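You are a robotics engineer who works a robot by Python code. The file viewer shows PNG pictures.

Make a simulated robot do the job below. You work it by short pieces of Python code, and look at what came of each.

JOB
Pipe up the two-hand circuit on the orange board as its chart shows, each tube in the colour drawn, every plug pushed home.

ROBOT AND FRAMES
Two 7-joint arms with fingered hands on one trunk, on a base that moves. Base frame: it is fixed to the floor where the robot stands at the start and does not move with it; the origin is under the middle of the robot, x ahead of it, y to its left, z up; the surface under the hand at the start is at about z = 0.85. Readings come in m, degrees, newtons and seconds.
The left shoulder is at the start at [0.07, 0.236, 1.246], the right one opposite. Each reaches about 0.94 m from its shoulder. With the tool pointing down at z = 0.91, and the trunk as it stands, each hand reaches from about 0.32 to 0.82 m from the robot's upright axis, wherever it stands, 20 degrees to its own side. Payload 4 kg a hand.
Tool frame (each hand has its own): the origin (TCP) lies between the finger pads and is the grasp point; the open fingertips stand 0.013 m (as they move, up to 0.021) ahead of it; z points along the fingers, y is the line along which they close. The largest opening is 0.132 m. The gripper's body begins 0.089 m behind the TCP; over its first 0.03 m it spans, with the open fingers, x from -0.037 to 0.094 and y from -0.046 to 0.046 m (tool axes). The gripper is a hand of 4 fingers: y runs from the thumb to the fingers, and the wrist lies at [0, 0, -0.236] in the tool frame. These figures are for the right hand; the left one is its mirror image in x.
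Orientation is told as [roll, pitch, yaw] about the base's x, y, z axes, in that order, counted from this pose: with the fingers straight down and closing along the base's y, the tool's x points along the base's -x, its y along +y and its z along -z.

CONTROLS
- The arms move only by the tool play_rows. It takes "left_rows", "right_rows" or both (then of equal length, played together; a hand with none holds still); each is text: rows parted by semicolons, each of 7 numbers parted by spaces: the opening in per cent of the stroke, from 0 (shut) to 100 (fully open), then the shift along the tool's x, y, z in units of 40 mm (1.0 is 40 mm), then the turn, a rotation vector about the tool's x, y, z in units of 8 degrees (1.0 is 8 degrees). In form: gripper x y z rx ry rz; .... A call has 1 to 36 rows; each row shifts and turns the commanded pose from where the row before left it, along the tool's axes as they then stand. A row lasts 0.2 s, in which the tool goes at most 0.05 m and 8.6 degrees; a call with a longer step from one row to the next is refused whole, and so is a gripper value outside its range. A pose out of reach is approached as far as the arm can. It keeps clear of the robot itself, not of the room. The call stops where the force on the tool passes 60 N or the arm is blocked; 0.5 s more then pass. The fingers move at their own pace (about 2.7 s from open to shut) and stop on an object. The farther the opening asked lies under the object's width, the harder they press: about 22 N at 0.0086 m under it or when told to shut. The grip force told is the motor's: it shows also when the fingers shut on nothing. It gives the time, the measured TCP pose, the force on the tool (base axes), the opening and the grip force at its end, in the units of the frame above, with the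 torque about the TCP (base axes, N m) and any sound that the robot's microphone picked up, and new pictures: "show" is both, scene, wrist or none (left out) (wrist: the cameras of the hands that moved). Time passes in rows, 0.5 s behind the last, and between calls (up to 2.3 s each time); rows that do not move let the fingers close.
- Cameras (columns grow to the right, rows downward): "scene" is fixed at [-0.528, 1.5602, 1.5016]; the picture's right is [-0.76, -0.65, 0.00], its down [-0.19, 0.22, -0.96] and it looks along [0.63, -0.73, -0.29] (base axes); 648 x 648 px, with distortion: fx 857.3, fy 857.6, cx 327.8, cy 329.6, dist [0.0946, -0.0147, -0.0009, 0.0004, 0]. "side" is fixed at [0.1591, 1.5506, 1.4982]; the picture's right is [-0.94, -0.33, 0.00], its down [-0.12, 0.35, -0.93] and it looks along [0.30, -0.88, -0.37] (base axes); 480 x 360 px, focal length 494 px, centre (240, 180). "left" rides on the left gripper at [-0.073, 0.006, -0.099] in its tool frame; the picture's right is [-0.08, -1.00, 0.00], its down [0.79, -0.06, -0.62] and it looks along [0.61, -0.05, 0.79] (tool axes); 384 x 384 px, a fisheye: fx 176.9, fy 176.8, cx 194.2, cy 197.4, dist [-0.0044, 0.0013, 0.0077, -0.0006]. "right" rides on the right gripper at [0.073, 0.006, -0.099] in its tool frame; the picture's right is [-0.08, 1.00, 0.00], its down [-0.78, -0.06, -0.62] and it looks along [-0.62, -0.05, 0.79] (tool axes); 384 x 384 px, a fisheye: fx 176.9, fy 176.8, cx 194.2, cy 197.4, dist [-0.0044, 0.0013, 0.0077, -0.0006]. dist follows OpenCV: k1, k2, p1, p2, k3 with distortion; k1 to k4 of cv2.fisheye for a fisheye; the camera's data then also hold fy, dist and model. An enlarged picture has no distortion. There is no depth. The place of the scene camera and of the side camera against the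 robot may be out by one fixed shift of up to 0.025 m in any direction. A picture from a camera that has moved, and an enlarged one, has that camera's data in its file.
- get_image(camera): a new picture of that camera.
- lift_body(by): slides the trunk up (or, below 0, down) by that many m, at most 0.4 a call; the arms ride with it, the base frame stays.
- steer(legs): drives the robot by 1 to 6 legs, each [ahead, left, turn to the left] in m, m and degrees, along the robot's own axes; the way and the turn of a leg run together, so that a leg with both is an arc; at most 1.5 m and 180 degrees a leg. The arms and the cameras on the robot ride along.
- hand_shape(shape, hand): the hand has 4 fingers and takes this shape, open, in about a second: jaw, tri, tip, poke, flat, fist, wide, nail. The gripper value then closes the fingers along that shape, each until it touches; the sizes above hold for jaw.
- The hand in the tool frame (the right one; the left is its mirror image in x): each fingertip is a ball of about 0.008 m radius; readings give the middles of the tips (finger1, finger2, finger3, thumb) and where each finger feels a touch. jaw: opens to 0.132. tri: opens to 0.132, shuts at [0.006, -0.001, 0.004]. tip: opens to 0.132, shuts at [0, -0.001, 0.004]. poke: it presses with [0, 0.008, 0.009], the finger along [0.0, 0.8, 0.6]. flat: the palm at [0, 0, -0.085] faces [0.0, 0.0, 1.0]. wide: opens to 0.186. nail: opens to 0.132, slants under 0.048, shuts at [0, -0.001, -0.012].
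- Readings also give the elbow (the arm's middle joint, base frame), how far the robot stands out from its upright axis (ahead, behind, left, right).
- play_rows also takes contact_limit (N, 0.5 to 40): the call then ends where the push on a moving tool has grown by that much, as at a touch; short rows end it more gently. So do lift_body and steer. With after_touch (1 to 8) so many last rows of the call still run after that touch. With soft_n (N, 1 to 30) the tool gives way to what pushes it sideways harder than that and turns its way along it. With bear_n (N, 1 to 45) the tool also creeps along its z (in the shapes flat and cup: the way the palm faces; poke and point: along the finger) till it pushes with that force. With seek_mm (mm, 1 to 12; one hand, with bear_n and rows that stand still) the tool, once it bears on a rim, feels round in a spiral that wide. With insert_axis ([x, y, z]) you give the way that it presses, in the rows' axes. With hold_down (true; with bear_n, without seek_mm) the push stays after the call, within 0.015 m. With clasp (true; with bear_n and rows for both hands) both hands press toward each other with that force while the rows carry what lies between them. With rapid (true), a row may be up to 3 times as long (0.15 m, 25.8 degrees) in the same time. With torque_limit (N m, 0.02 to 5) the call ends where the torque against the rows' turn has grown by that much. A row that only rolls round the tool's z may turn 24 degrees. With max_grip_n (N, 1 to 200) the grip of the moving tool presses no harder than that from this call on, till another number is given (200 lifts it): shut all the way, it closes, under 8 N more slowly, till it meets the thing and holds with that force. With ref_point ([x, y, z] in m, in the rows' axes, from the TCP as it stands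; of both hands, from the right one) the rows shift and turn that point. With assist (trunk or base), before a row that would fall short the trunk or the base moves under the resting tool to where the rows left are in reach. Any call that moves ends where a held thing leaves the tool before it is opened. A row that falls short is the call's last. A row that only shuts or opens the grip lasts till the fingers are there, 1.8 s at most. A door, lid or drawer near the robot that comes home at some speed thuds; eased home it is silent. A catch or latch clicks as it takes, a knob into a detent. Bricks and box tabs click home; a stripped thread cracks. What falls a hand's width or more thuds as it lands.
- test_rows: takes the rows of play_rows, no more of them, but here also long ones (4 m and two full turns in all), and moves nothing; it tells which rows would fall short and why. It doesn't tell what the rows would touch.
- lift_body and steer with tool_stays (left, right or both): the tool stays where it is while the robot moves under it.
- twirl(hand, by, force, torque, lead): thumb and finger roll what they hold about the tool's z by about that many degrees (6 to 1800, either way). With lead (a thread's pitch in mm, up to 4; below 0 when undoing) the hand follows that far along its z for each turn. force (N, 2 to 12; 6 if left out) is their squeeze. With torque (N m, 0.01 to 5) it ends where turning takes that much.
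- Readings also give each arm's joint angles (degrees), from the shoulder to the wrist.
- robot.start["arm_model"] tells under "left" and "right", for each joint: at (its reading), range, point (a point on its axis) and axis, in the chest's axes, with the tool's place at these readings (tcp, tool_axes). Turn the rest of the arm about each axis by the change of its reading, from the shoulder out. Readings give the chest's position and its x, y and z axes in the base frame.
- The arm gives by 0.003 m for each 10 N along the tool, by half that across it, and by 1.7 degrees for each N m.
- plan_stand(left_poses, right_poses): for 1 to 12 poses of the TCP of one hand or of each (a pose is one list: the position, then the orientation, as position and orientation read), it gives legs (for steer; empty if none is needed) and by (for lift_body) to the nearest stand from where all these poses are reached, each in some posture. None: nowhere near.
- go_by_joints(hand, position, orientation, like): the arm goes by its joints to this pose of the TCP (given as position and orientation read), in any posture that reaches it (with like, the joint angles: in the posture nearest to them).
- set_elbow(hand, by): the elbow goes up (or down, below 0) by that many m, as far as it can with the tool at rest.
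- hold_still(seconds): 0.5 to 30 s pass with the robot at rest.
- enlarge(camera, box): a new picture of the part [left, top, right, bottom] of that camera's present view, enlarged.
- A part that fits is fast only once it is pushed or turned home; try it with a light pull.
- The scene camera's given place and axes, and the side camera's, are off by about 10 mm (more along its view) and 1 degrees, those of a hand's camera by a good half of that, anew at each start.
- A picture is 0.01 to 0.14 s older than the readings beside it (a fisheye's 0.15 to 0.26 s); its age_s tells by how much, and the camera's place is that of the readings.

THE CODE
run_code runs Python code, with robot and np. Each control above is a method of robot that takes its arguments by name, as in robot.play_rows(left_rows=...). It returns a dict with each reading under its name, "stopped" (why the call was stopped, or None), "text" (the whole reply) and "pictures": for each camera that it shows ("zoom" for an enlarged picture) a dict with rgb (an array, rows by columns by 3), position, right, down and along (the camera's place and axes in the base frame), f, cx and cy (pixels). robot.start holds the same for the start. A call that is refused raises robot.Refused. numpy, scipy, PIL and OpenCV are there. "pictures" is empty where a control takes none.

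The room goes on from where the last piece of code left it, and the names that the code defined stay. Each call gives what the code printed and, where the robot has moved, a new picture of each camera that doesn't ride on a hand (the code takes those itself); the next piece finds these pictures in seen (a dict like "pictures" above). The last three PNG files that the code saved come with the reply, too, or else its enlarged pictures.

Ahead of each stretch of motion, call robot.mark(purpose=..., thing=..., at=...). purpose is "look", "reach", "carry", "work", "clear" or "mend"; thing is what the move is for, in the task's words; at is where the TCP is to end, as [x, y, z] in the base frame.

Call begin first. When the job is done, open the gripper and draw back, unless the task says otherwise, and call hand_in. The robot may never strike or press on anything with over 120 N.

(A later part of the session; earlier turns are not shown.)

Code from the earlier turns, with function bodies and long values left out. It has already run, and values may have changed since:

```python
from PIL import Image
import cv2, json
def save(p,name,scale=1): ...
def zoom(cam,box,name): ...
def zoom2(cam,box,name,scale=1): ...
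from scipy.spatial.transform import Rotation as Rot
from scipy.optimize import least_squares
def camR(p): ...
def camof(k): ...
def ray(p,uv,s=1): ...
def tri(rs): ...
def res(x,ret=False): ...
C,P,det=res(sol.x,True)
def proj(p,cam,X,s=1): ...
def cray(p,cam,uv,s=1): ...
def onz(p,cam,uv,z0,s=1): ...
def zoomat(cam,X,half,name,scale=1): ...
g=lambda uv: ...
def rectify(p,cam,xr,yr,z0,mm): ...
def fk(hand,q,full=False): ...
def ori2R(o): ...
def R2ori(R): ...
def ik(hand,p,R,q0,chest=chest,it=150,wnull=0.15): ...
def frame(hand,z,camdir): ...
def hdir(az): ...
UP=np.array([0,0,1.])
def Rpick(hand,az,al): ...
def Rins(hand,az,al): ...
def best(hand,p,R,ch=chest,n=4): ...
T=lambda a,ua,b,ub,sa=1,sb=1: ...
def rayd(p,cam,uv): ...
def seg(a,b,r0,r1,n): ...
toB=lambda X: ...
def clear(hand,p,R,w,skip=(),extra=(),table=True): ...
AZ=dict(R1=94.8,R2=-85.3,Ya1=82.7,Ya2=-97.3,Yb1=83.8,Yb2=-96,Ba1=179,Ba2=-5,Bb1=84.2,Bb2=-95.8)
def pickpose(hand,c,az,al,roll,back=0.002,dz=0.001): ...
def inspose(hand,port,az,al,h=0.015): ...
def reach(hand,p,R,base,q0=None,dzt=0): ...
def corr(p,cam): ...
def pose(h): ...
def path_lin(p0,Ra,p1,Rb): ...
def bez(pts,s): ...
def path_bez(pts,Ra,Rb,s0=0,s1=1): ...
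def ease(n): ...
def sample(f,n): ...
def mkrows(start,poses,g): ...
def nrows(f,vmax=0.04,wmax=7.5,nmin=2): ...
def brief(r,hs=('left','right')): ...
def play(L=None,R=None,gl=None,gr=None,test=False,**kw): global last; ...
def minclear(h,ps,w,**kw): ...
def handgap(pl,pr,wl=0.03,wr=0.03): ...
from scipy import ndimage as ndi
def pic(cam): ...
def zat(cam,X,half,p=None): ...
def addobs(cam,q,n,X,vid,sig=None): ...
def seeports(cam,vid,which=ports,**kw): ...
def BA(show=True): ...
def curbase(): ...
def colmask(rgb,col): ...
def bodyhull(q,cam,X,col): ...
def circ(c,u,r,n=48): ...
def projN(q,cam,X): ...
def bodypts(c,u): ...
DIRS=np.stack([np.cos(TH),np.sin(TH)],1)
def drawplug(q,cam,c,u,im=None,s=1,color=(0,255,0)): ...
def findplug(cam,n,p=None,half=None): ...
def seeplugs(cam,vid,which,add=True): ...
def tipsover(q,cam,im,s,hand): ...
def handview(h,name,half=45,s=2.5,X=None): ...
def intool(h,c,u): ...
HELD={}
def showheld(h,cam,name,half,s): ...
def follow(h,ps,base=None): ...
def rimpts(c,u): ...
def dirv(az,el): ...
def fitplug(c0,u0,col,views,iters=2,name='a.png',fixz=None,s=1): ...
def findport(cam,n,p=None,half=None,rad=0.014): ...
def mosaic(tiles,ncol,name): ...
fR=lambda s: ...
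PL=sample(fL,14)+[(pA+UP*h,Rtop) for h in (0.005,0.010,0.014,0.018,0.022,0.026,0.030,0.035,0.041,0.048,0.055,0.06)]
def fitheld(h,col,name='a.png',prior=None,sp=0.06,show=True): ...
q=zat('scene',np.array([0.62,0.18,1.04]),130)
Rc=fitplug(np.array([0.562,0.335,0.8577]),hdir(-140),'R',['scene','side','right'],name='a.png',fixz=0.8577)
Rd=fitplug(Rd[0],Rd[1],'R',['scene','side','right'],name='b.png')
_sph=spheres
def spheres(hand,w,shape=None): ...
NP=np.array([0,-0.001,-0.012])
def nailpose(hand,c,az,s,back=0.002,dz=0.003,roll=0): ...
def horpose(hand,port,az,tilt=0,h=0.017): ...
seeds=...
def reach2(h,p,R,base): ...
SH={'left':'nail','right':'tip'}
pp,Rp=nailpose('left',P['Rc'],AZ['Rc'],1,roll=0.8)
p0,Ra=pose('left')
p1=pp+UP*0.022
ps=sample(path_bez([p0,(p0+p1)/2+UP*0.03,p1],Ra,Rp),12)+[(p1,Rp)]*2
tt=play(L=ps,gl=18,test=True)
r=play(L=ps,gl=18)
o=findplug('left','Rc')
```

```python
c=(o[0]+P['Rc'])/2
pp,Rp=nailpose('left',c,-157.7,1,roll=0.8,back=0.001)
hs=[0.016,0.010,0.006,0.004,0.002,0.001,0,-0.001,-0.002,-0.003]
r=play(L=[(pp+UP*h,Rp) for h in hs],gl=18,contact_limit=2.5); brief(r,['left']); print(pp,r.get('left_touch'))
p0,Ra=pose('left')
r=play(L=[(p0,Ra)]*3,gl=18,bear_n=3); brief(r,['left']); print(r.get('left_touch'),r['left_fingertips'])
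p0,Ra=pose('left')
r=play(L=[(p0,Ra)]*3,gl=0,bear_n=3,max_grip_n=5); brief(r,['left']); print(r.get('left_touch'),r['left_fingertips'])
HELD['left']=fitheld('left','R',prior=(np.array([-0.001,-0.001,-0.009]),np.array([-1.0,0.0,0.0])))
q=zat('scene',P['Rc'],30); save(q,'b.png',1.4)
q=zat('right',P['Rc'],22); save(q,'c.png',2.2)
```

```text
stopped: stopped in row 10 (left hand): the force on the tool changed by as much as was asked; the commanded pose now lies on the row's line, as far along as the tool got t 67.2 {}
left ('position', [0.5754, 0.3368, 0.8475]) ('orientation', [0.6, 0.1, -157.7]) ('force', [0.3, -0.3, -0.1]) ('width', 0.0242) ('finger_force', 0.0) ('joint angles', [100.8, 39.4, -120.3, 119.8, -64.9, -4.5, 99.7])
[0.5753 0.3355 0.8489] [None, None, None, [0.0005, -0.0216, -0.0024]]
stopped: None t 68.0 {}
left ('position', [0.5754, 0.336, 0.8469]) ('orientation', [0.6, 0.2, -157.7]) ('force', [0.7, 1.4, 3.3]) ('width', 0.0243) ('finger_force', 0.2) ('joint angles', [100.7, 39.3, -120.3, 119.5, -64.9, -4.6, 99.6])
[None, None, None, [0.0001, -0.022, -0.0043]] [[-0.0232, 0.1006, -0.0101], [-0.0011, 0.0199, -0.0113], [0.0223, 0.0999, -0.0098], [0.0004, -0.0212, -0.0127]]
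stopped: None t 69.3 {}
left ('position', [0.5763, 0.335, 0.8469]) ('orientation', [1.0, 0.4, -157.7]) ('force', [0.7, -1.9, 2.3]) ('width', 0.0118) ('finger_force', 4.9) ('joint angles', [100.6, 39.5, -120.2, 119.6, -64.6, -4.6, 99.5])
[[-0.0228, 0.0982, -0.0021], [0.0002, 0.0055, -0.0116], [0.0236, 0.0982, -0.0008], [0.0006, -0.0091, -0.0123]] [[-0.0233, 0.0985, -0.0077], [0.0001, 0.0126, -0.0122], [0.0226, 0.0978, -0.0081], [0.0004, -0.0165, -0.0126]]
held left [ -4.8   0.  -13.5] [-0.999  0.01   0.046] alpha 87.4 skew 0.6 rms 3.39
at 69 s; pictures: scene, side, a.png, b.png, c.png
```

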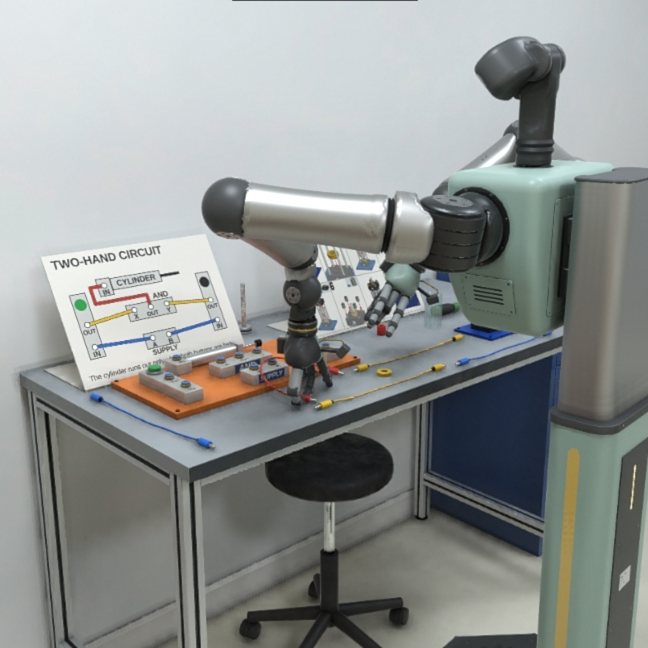

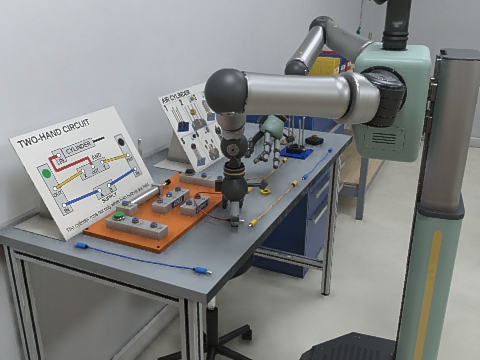

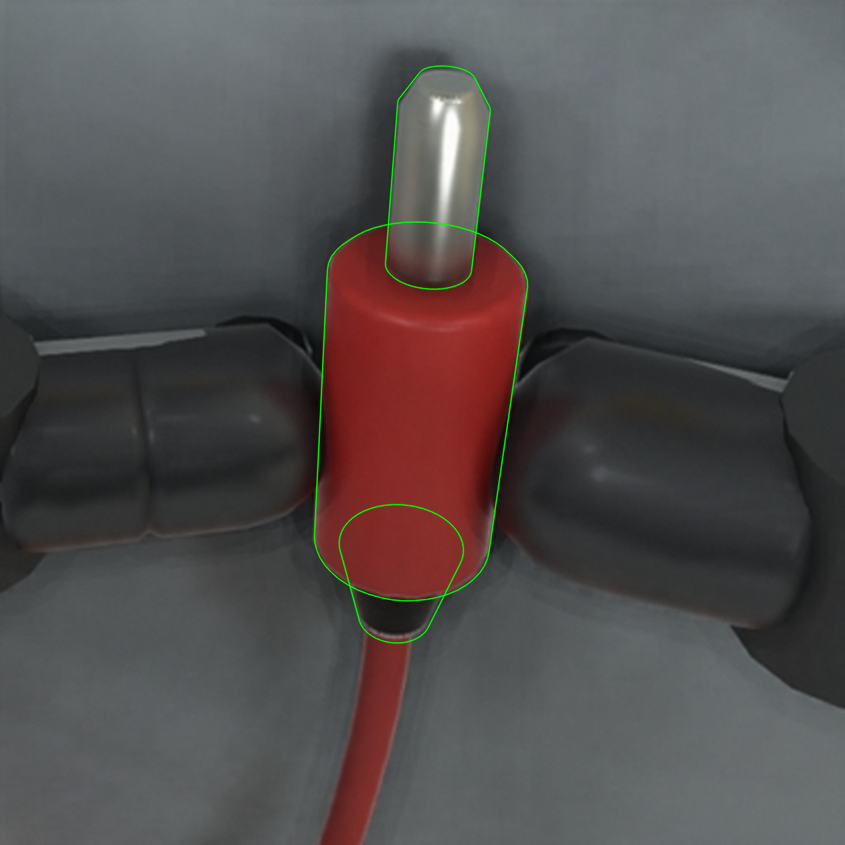

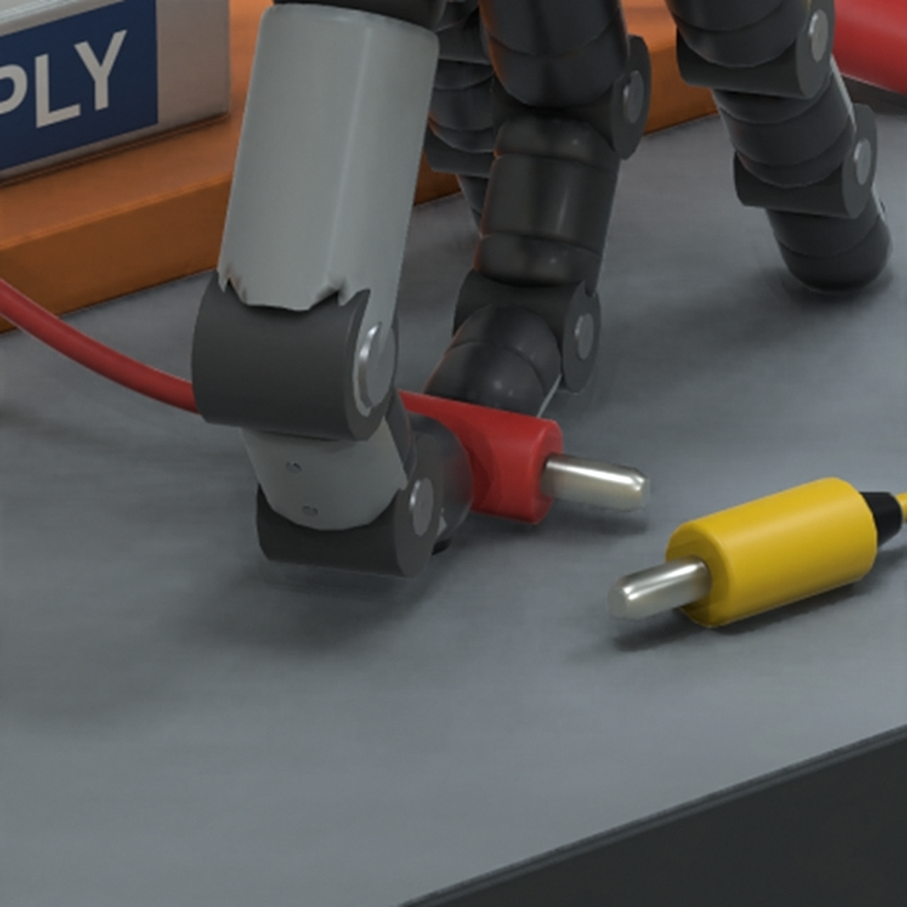

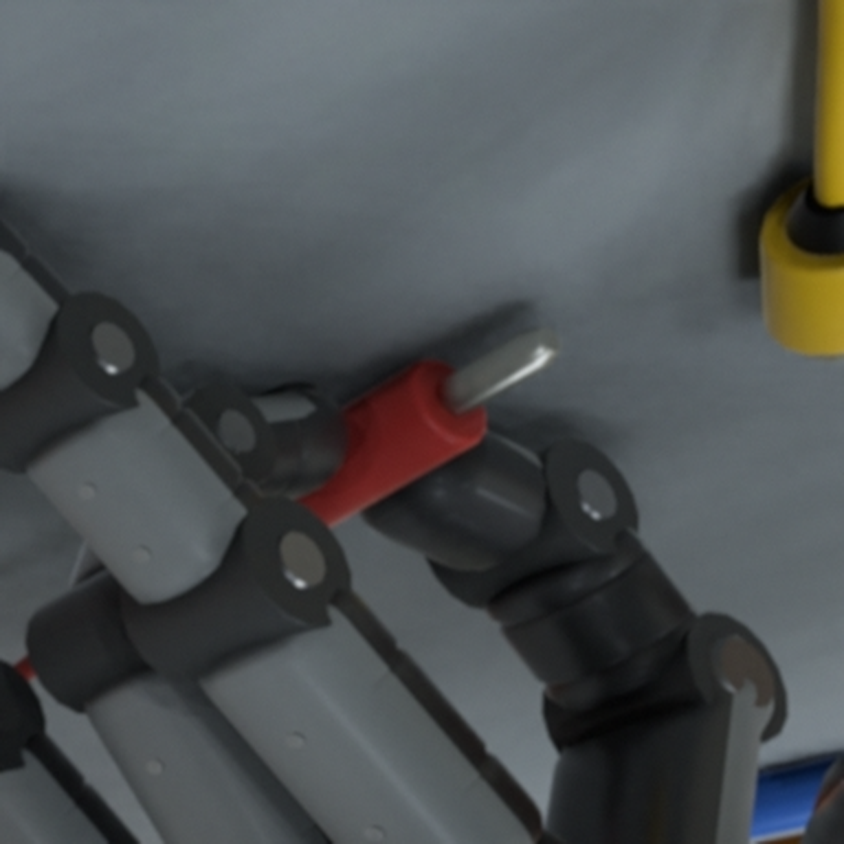

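```python
p0,Ra=pose('left')
robot.mark(purpose='carry',thing='red tube (lift it so the other plug hangs for the right hand)',at=[0.585,0.14,1.22])
r=play(L=[(p0+UP*h,Ra) for h in (0.004,0.012,0.022,0.03)],gl=0); brief(r,['left']); print(r.get('left_touch'),r['left_fingertips'])
fitheld('left','R')
p0,Ra=pose('left')
Rtop=Rpick('left',-130,55); hang=np.array([0.615,0.185,0]); pA=hang+0.054*hdir(-130)+UP*1.16
fL=path_bez([p0,p0+[0,-0.01,0.14],pA+[0,0.03,-0.08],pA],Ra,Rtop)
PL=sample(fL,13)+[(pA+UP*h,Rtop) for h in (0.006,0.011,0.016,0.020,0.024,0.028,0.032,0.037,0.043,0.050,0.056,0.06)]
print(min(handgap(a,pose('right'),0.012,0.04) for a in PL),follow('left',PL))
print(play(L=PL,gl=0,test=True))
```

```text
stopped: None t 70.6 {}
left ('position', [0.5762, 0.3368, 0.876]) ('orientation', [0.6, 0.0, -157.7]) ('force', [-0.1, -0.1, -0.1]) ('width', 0.0104) ('finger_force', 4.7) ('joint angles', [103.7, 40.4, -118.2, 121.5, -67.6, -1.2, 100.8])
[None, [-0.0005, 0.0063, -0.0113], None, [-0.0005, -0.0089, -0.0129]] [[-0.0227, 0.0908, -0.0035], [-0.0003, 0.0125, -0.0109], [0.0234, 0.0834, 0.0012], [-0.0002, -0.0156, -0.0135]]
held left [ -4.9  -0.8 -14.2] [-1.     0.004  0.021] alpha 88.8 skew 0.3 rms 1.21
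(55, 'idle', 'back') ([13, 13, 13, 13, 14, 15, 16, 17, 18, 18, 18, 18, 18, 18, 18, 18, 18, 18, 18, 17, 17, 17, 17, 17, 17], array([ 126.,   26., -101.,   92.,  -67.,   63.,  134.]))
every row is in reach
left fingertips at the last pose, as now bent (base frame): [[0.636, 0.072, 1.236], [0.591, 0.141, 1.229], [0.654, 0.104, 1.207], [0.57, 0.16, 1.231]]
at 71 s; pictures: scene, side, a.png
```

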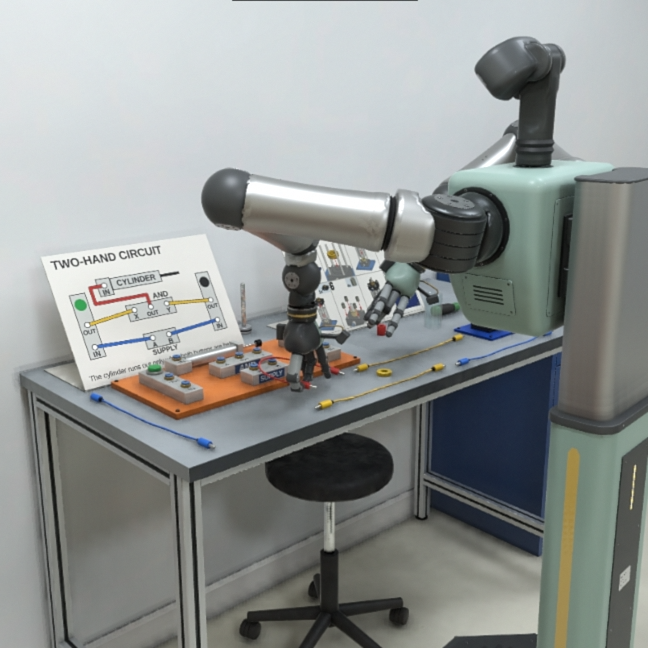

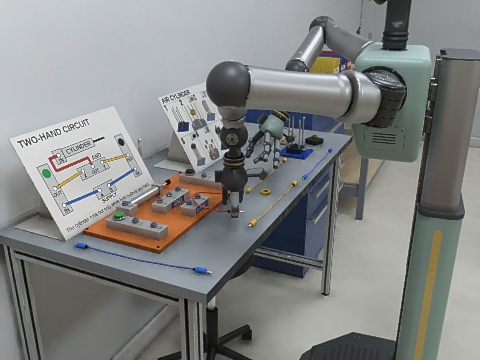

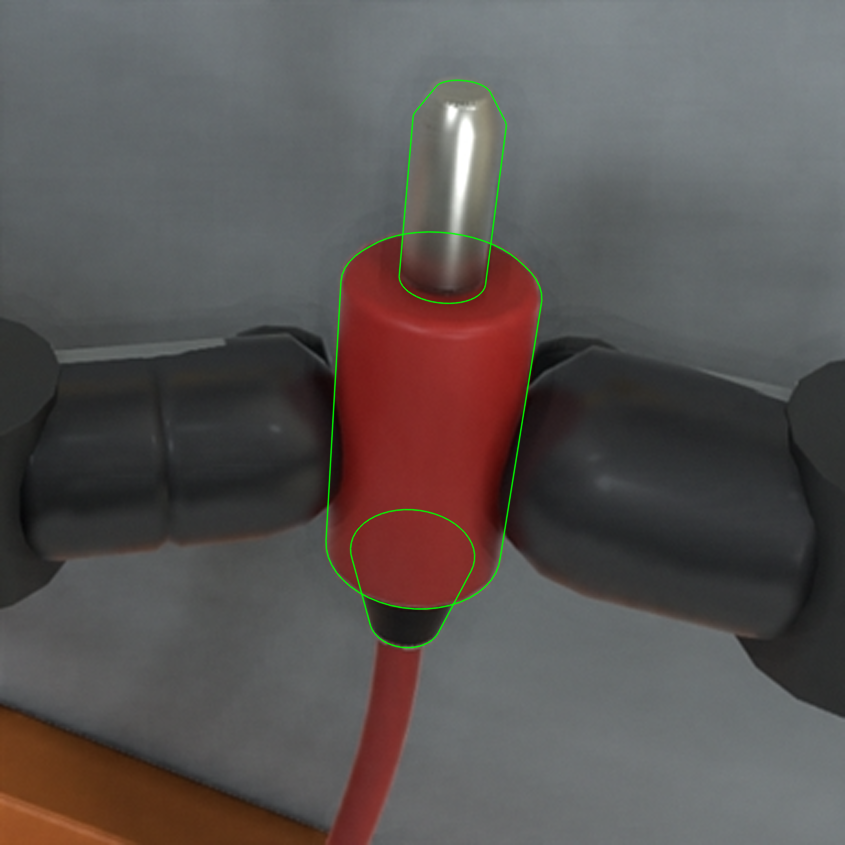

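```python
r=play(L=PL,gl=0); brief(r,['left']); print(r.get('left_touch'),r['left_fingertips'])
last=robot.hold_still(seconds=1.0); print(last['left_width'],last['left_finger_force'])
q=zat('scene',np.array([0.62,0.18,1.04]),130); save(q,'c.png',1.4)
save(pic('right'),'a.png',2)
fitheld('left','R',name='b.png')
```

```text
stopped: None t 76.9 {}
left ('position', [0.5762, 0.1455, 1.2182]) ('orientation', [0.3, -35.1, -130.3]) ('force', [0.0, 0.6, -0.1]) ('width', 0.0102) ('finger_force', 5.2) ('joint angles', [124.9, 26.8, -97.1, 94.6, -68.5, 60.8, 135.5])
[None, [-0.0002, 0.0058, -0.0111], None, [0.0002, -0.0088, -0.0129]] [[-0.0227, 0.0908, -0.0035], [0.0002, 0.0109, -0.0114], [0.0231, 0.0836, 0.0009], [-0.0002, -0.0156, -0.0135]]
0.0102 5.7
held left [-12.    1.9 -25.9] [-0.994 -0.024  0.11 ] alpha 83.7 skew -1.4 rms 7.93
at 82 s; pictures: scene, side, c.png, a.png, b.png
```

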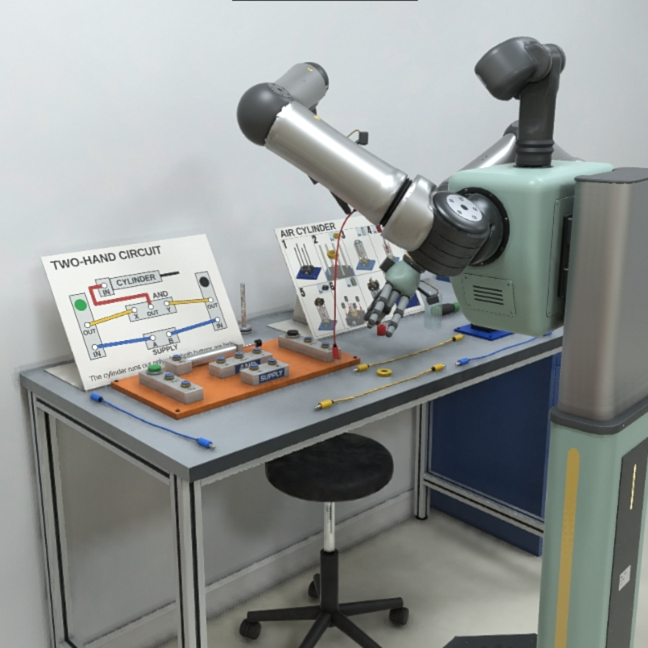

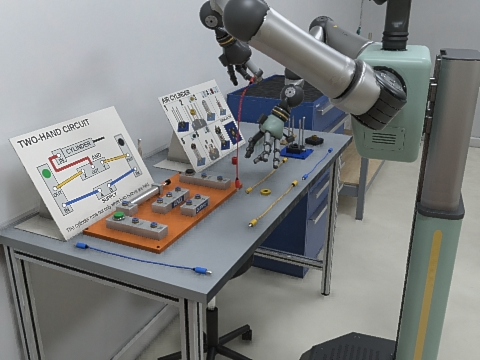

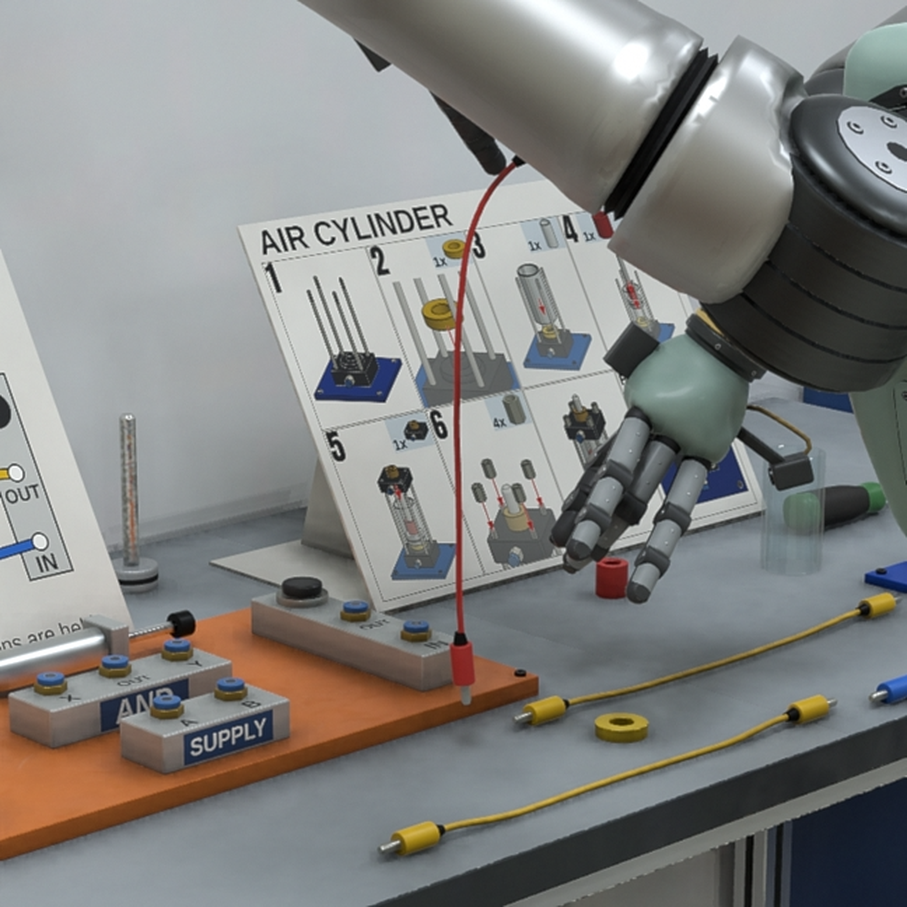

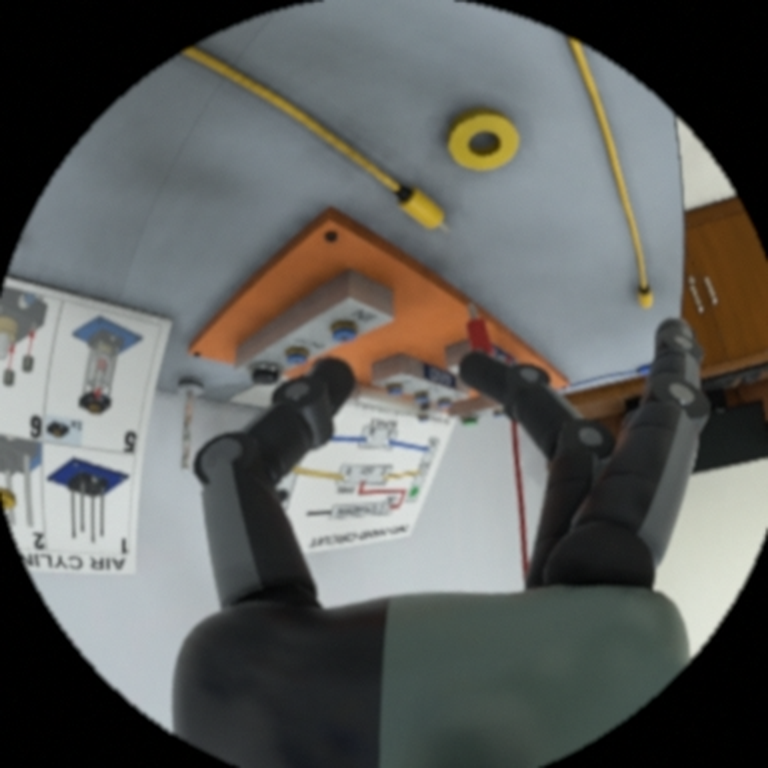

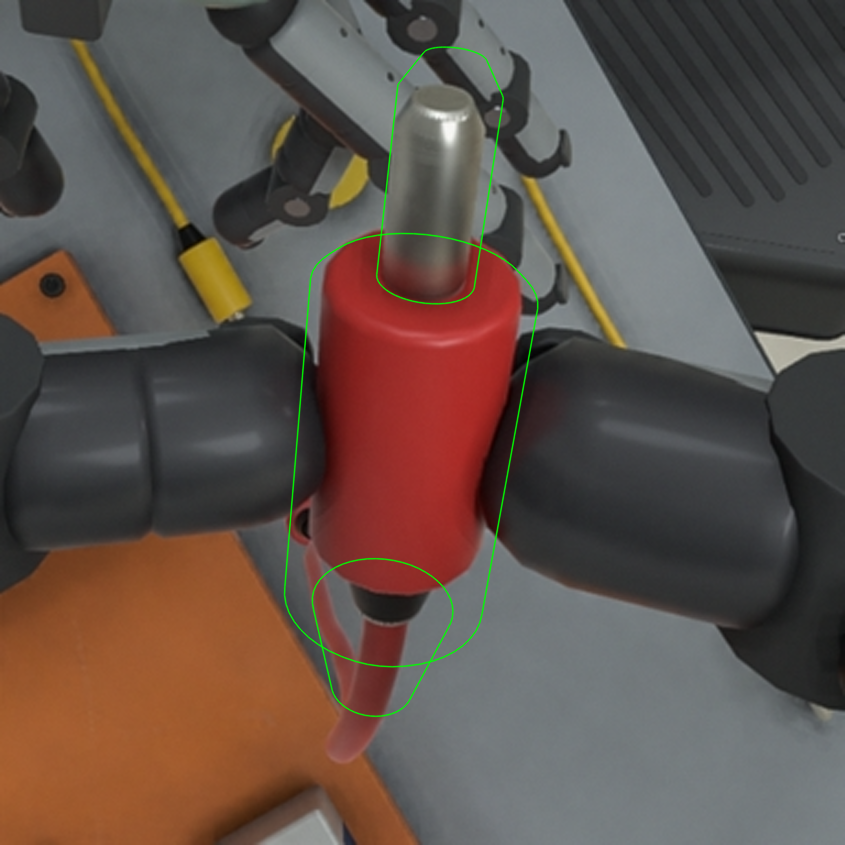

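```python
def blob(cam,X,col,half,p=None):
    q=zat(cam,X,half,p)
    if q is None: return None
    m=colmask(q['rgb'],col).astype(np.uint8); t,Rc_=corr(q,cam); pxmm=np.linalg.norm(proj(q,cam,X+Rc_[:,0]*0.001)-proj(q,cam,X))
    k=int(pxmm*8)|1; m=cv2.morphologyEx(m,cv2.MORPH_OPEN,cv2.getStructuringElement(cv2.MORPH_ELLIPSE,(k,k))); lb,n=ndi.label(m)
    if n==0: return None
    u=proj(q,cam,X); cs=[np.array(ndi.center_of_mass(lb==i))[::-1] for i in range(1,n+1)]; c=min(cs,key=lambda a:np.linalg.norm(a-u))
    return cray(q,cam,c)
Xh=np.array([0.615,0.185,0.90]); pS=pic('scene'); pI=pic('side')
for i in range(6):
    a=blob('scene',Xh,'R',30,pS); b=blob('side',Xh,'R',25,pI)
    X=tri([a,b]) if a and b else None
    print(last['t'],X,None if not a else ((a[0]+a[1]*((Xh-a[0])@a[1]))-Xh).round(4))
    last=robot.hold_still(seconds=0.5)
```

```text
78.2 [0.6272 0.178  0.9012] [0.0047 0.0008 0.0075]
86.2 [0.6222 0.1859 0.9042] [0.0057 0.0019 0.0068]
88.1 [0.6284 0.1716 0.8977] [ 0.0019 -0.0008  0.0057]
88.9 [0.6279 0.1718 0.898 ] [ 0.0018 -0.0009  0.0055]
89.4 [0.6285 0.1712 0.8975] [ 0.0018 -0.0009  0.0055]
89.9 [0.6285 0.1712 0.8976] [ 0.0018 -0.0009  0.0055]
at 90 s; pictures: scene, side, 419_zoom.png, 421_zoom.png, 422_zoom.png
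```

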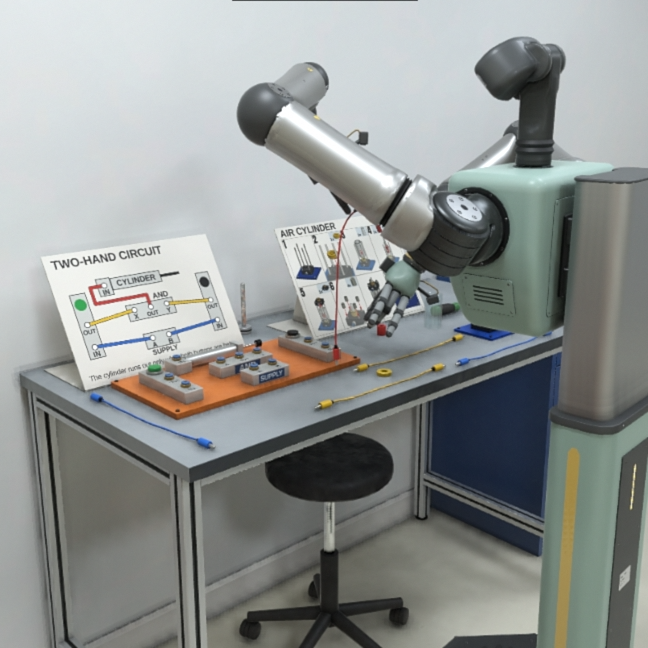

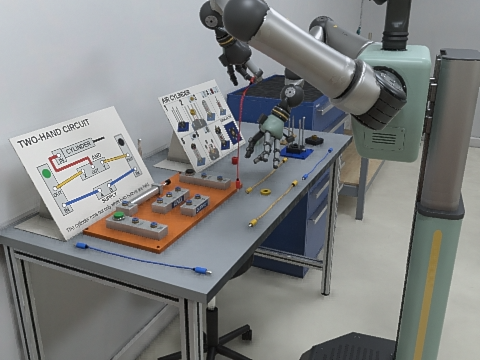

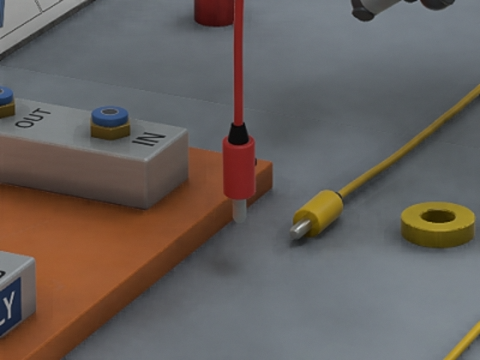

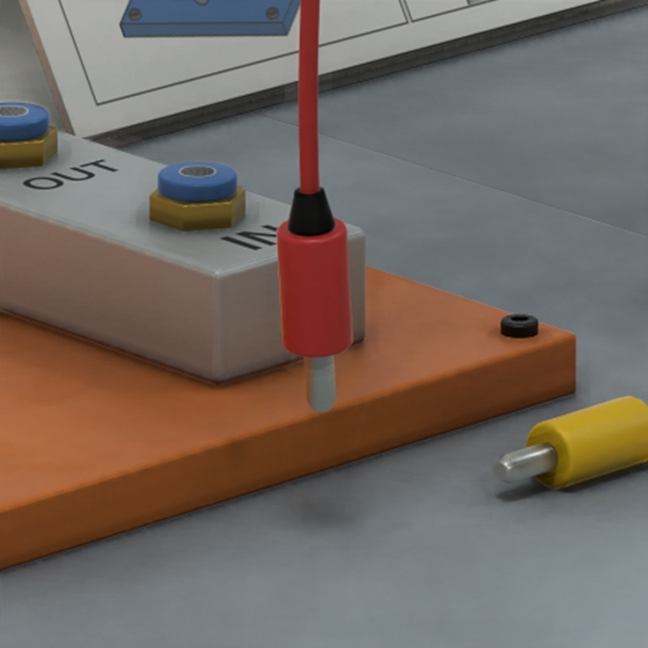

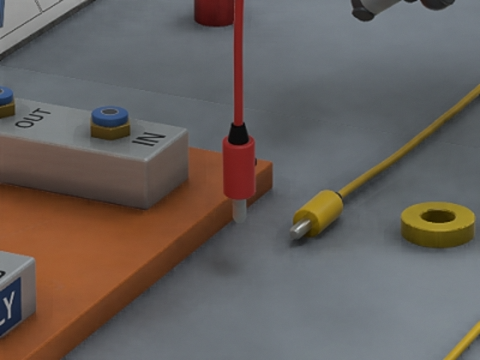

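```python
ch_,uh,_=fitplug(np.array([0.6285,0.1712,0.8976]),-UP,'R',['scene','side','right'],name='a.png')
TP=np.array([0,-0.001,0.0043])
def hangpose(hand,c,u,az,al=37,up=0.003):
    f=hdir(az)-u*(hdir(az)@u); f/=np.linalg.norm(f); a=np.radians(al)
    R=frame(hand,np.sin(a)*f+np.cos(a)*u,u); return c-u*up-R@TP,R
pg,Rg=hangpose('right',ch_,uh,35); print(pg,clear('right',pg,Rg,0.03),clear('right',pg,Rg,0.011),handgap(pose('left'),(pg,Rg),0.011,0.03))
p0,Ra=pose('right'); p1=pg-hdir(35)*0.025
ps=sample(path_bez([p0,p1-hdir(35)*0.03+[0,-0.01,0.01],p1],Ra,Rg),6)+[(p1,Rg)]*2
tt=play(R=ps,gr=22,test=True); print(tt,minclear('right',ps,0.04))
if 'short' not in tt:
    robot.mark(purpose='reach',thing='red tube, hanging plug',at=pg.tolist())
    r=play(R=ps,gr=22); brief(r,['right'])
    c2,u2,_=fitplug(ch_,uh,'R',['right'],name='b.png'); print(intool('right',c2,u2),intool('right',ch_,uh))
    q=zat('right',ch_,50); im=drawplug(q,'right',ch_,uh,s=2.2); Image.fromarray(tipsover(q,'right',im,2.2,'right')).save('b.png')
    q=zat('side',ch_,25); im=drawplug(q,'side',ch_,uh,s=2); Image.fromarray(tipsover(q,'side',im,2,'right')).save('c.png')
```

```text
plug [0.3455 0.9897 1.2459] az -90.7 el -6.4
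[0.343  0.9962 1.2458] [(np.float64(287.9), 'table', 'idle'), (np.float64(634.2), 'board', 'idle'), (np.float64(666.9), 'G', 'idle')] [(np.float64(287.9), 'table', 'idle'), (np.float64(629.2), 'board', 'idle2'), (np.float64(660.2), 'G', 'idle2')] (762, 'wrist', 'tip')
right hand would fall short: row 2, 3, 4, 5, 6, 7, 8 (row 2: the arm would meet the robot's body; short by 0.178 m and 10.0 degrees; no clear posture reaches the last pose from here; with assist the robot looks for a place from which the rows are in reach)
right fingertips at the last pose, as now bent (base frame): [[0.286, 0.99, 1.146], [0.321, 0.982, 1.218], [0.323, 1.017, 1.146], [0.325, 0.976, 1.274]] (np.float64(143.4), 'table', 'idle', 0)
at 90 s; pictures: scene, side, a.png
```

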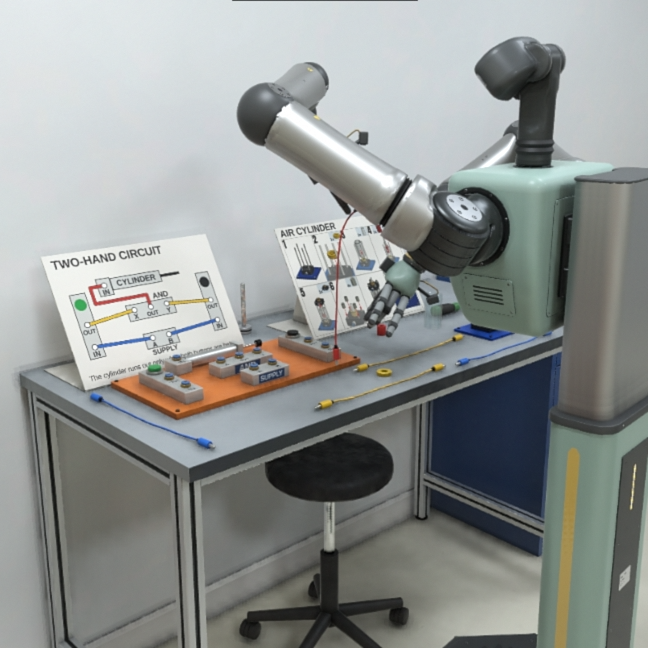

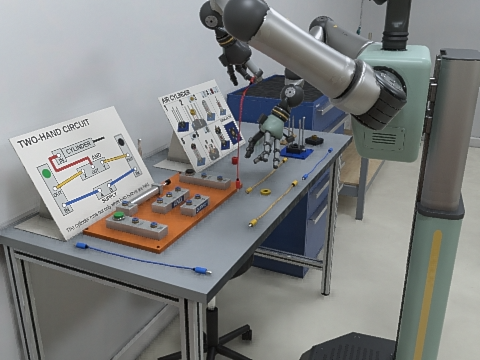

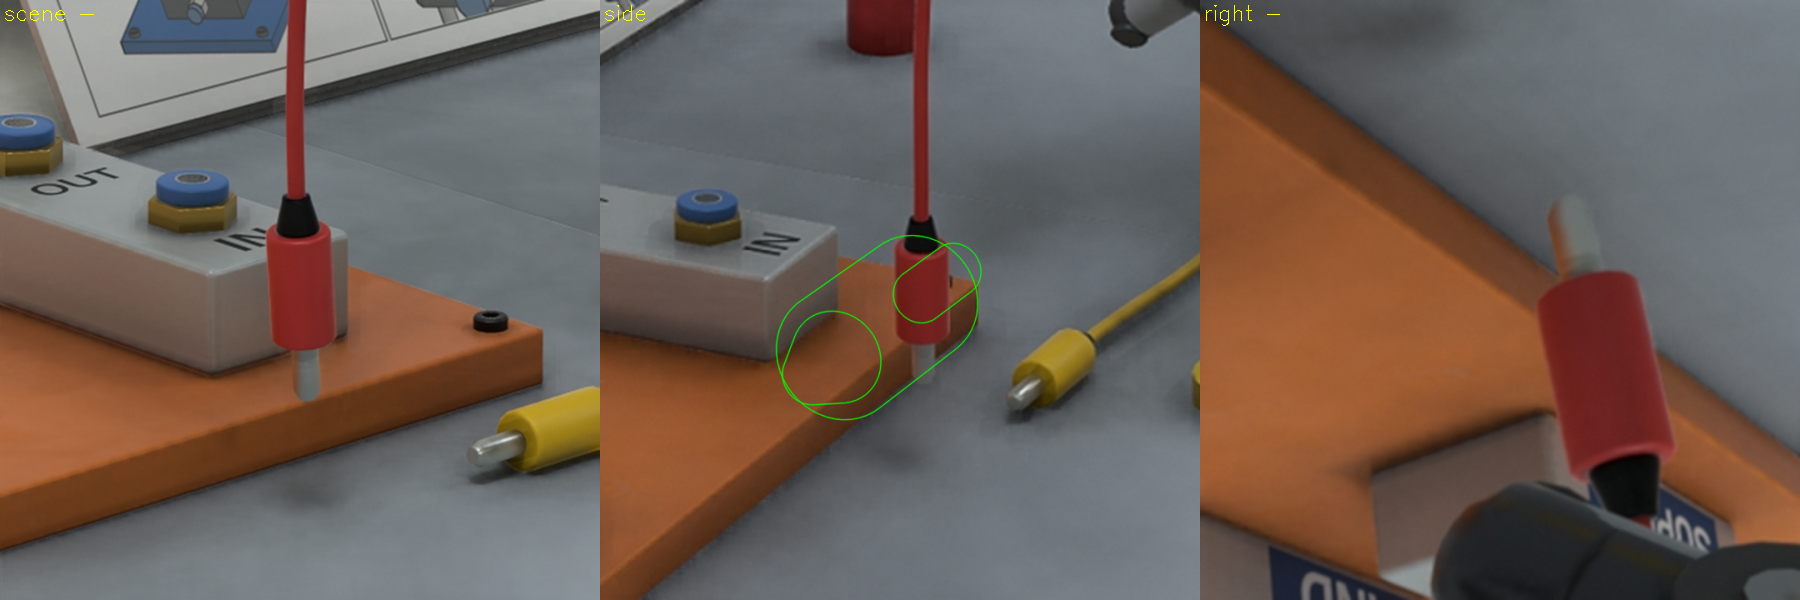

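```python
def colscore(rgb,col):
    f=cv2.GaussianBlur(rgb,(0,0),0.8).astype(np.float32); r,g,b=f[...,0],f[...,1],f[...,2]
    if col=='R': return (r-np.maximum(g,b)-3.0*np.maximum(g-b-2,0))/(r+25)
    if col=='Y': return (np.minimum(r,g*1.2)-b-2.5*np.maximum(0.72*r-g,0)*2)/(r+25)
    return (b-r)/(b+25)
def colmask(rgb,col): return colscore(rgb,col)>{'R':0.22,'Y':0.33,'B':0.34}[col]
def edgefit(c0,u0,col,Q,pri=None,iters=(4.0,2.5,1.5,1.0),su=0.25,sc_=0.01):
    c=np.array(c0,float); u=np.array(u0,float); u/=np.linalg.norm(u)
    a=np.cross(u,[0.3,0.5,0.81]); a/=np.linalg.norm(a); b=np.cross(u,a)
    def un(x): v=u+a*x[3]+b*x[4]; return x[:3],v/np.linalg.norm(v)
    x=np.r_[c,0,0]; SC=[(colscore(q['rgb'],col),cv2.GaussianBlur(q['rgb'],(0,0),0.8).max(2).astype(np.float32)) for cam,q in Q]
    th={'R':0.22,'Y':0.33,'B':0.34}[col]
    for rng_ in iters:
        cc,uu=un(x); M=[]
        for (cam,q),(sc,br) in zip(Q,SC):
            X=bodypts(cc,uu); U=projN(q,cam,X); idx=cv2.convexHull(U.astype(np.float32),returnPoints=False)[:,0]; cen=U.mean(0)
            pxmm=np.linalg.norm(proj(q,cam,cc+corr(q,cam)[1][:,0]*0.001)-proj(q,cam,cc)); rows=[]
            for i,j in zip(idx,np.roll(idx,-1)):
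                d=U[j]-U[i]; Ln=np.linalg.norm(d)
                if Ln<1e-6: continue
                nrm=np.array([d[1],-d[0]])/Ln; nrm*=np.sign(nrm@(U[i]-cen)); k=max(1,int(Ln/pxmm/1.2))
                for s in (np.arange(k)+0.5)/k:
                    p=U[i]+d*s; ts=np.arange(-rng_*pxmm,rng_*pxmm,0.5); pts=p+np.outer(ts,nrm)
                    v=ndi.map_coordinates(sc,[pts[:,1],pts[:,0]],order=1,mode='nearest'); ins=v>th
                    tr=np.where(ins[:-1]&~ins[1:])[0]
                    if len(tr)==0: continue
                    m=tr[np.argmin(np.abs(ts[tr]))]; w=int(0.8*pxmm*2)
                    vi=v[max(0,m-w):m+1].max(); vo=v[m+1:m+2+w].min(); mid=(vi+vo)/2
                    seg_=v[max(0,m-w):m+2+w]; t2=np.where((seg_[:-1]>mid)&(seg_[1:]<=mid))[0]
                    if len(t2): m=max(0,m-w)+t2[-1]
                    po=pts[m]+nrm*0.9*pxmm; bo=ndi.map_coordinates(br,[[po[1]],[po[0]]],order=1,mode='nearest')[0]
                    rows.append((i,j,s,nrm[0],nrm[1],(pts[m]+0.25*nrm)@nrm,(0.15 if bo<62 else 1.0)*min(1,Ln/k/pxmm/1.2)**0.5))
            if rows: M.append((cam,q,np.array(rows),pxmm))
        def f(x):
            cc,uu=un(x); X=bodypts(cc,uu); r=[]
            for cam,q,A,pxmm in M:
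                U=projN(q,cam,X); p=U[A[:,0].astype(int)]*(1-A[:,2:3])+U[A[:,1].astype(int)]*A[:,2:3]
                r.append(((p*A[:,3:5]).sum(1)-A[:,5])/pxmm/0.15*A[:,6])
            r.append(x[3:]/su); r.append((x[:3]-c)/sc_)
            if pri is not None: r.append(pri(cc,uu))
            return np.concatenate(r)
        so=least_squares(f,x,x_scale=[.001]*3+[.02]*2,loss='cauchy' if rng_<2 else 'soft_l1'); x=so.x
    return un(x)+([len(m[2]) for m in M],float(np.median(np.abs(so.fun))*0.15))
def getviews(c,views,rad=0.04):
    Q=[]
    for cam in views:
        p=pic(cam); t,_=corr(p,cam); half=int(np.clip(p['f']*rad/np.linalg.norm(c-t),{'scene':27,'side':22}.get(cam,18),80))
        q=zat(cam,c,half,p)
        if q is not None: Q.append((cam,q))
    return Q
def tilesof(Q,cc,uu,name,extra=None,size=600):
    tiles=[]
    for cam,q in Q:
        im=drawplug(q,cam,cc,uu,s=2)
        if extra: extra(q,cam,im,2)
        H,W=im.shape[:2]; im=cv2.resize(im[:,(W-H)//2:(W+H)//2],(size,size),interpolation=cv2.INTER_AREA); cv2.putText(im,cam,(3,20),0,0.7,(255,255,0),1); tiles.append(im)
    mosaic(tiles,len(tiles),name)
def azel(u): return np.degrees(np.arctan2(u[1],u[0])),np.degrees(np.arcsin(u[2]))
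def fitplug(c0,u0,col,views,name='a.png',pri=None,show=(),extra=None,**kw):
    Q=getviews(np.array(c0),list(views)+list(show)); cc,uu,n,med=edgefit(c0,u0,col,[x for x in Q if x[0] in views],pri,**kw)
    tilesof(Q,cc,uu,name,extra); print('plug',cc,'az %.1f el %.1f'%azel(uu),n,'med %.2f'%med)
    assert np.linalg.norm(cc-c0)<0.015
    return cc,uu,Q
ch_,uh,Q=fitplug(np.array([0.6285,0.1712,0.8976]),-UP,'R',['scene','side','right'])
print(edgefit(ch_,uh,'R',Q[:2])); print(edgefit(ch_,uh,'R',Q[2:]))
```

```text
plug [0.6187 0.1819 0.9064] az -134.6 el -86.6 [77, 16, 18] med 0.06
Traceback (most recent call last):
  File "code54", line 64, in <module>
    ch_,uh,Q=fitplug(np.array([0.6285,0.1712,0.8976]),-UP,'R',['scene','side','right'])
             ~~~~~~~^^^^^^^^^^^^^^^^^^^^^^^^^^^^^^^^^^^^^^^^^^^^^^^^^^^^^^^^^^^^^^^^^^^
  File "code54", line 62, in fitplug
    assert np.linalg.norm(cc-c0)<0.015
           ^^^^^^^^^^^^^^^^^^^^^^^^^^^
AssertionError
at 90 s; pictures: a.png
```

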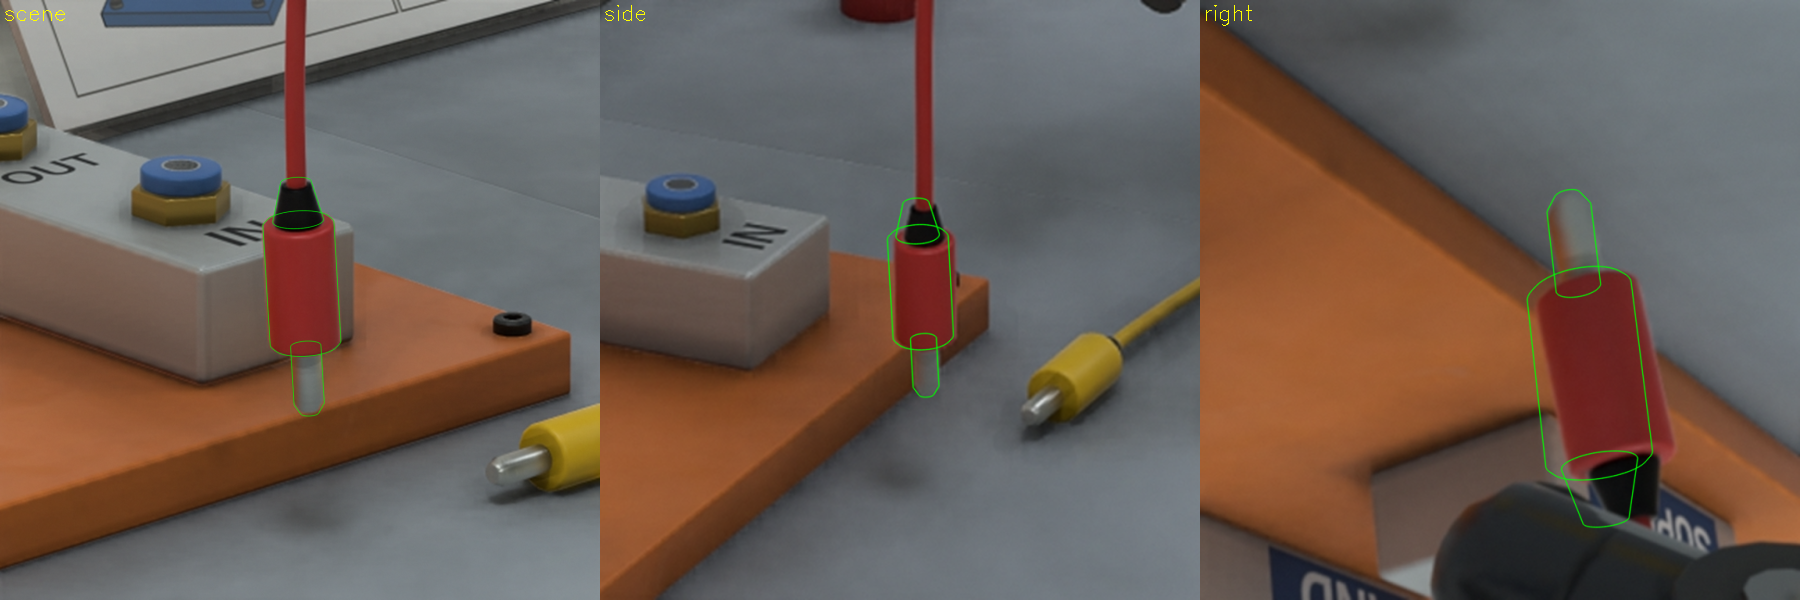

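```python
c0=np.array([0.6175,0.1819,0.9055]); Q=getviews(c0,['scene','side','right'])
for cam,q in Q:
    u=proj(q,cam,c0).astype(int); v=proj(q,cam,np.array([0.68,0.19,0.862])).astype(int).clip(0,min(q['rgb'].shape[:2])-1)
    print(cam,q['rgb'][u[1],u[0]],colscore(q['rgb'],'R')[u[1],u[0]],q['rgb'][v[1],v[0]],colscore(q['rgb'],'R')[v[1],v[0]])
mosaic([cv2.resize((np.clip(colscore(q['rgb'],'R'),0,1)*255).astype(np.uint8),(500,500))[...,None].repeat(3,2) for cam,q in Q],3,'b.png')
ch_,uh,Q=fitplug(c0,-UP,'R',['scene','side','right'],iters=(5,4,2.5,1.5,1.0))
print(edgefit(ch_,uh,'R',Q[:2])); print(edgefit(ch_,uh,'R',Q[2:]))
```

```text
scene [129  38  35] 0.56774193 [170 101  63] -0.21319798
side [120  33  32] 0.6 [153  88  49] -0.25139666
right [97 31 29] 0.54545456 [143  83  45] -0.29341316
plug [0.6173 0.1835 0.9071] az -81.3 el -84.2 [75, 76, 76] med 0.09
(array([0.6166, 0.1844, 0.9076]), array([-0.0014, -0.0834, -0.9965]), [77, 75], 0.04794053115522565)
(array([0.6177, 0.1841, 0.9067]), array([ 0.0238, -0.089 , -0.9958]), [76], 0.02155412268139077)
at 90 s; pictures: b.png, a.png
```

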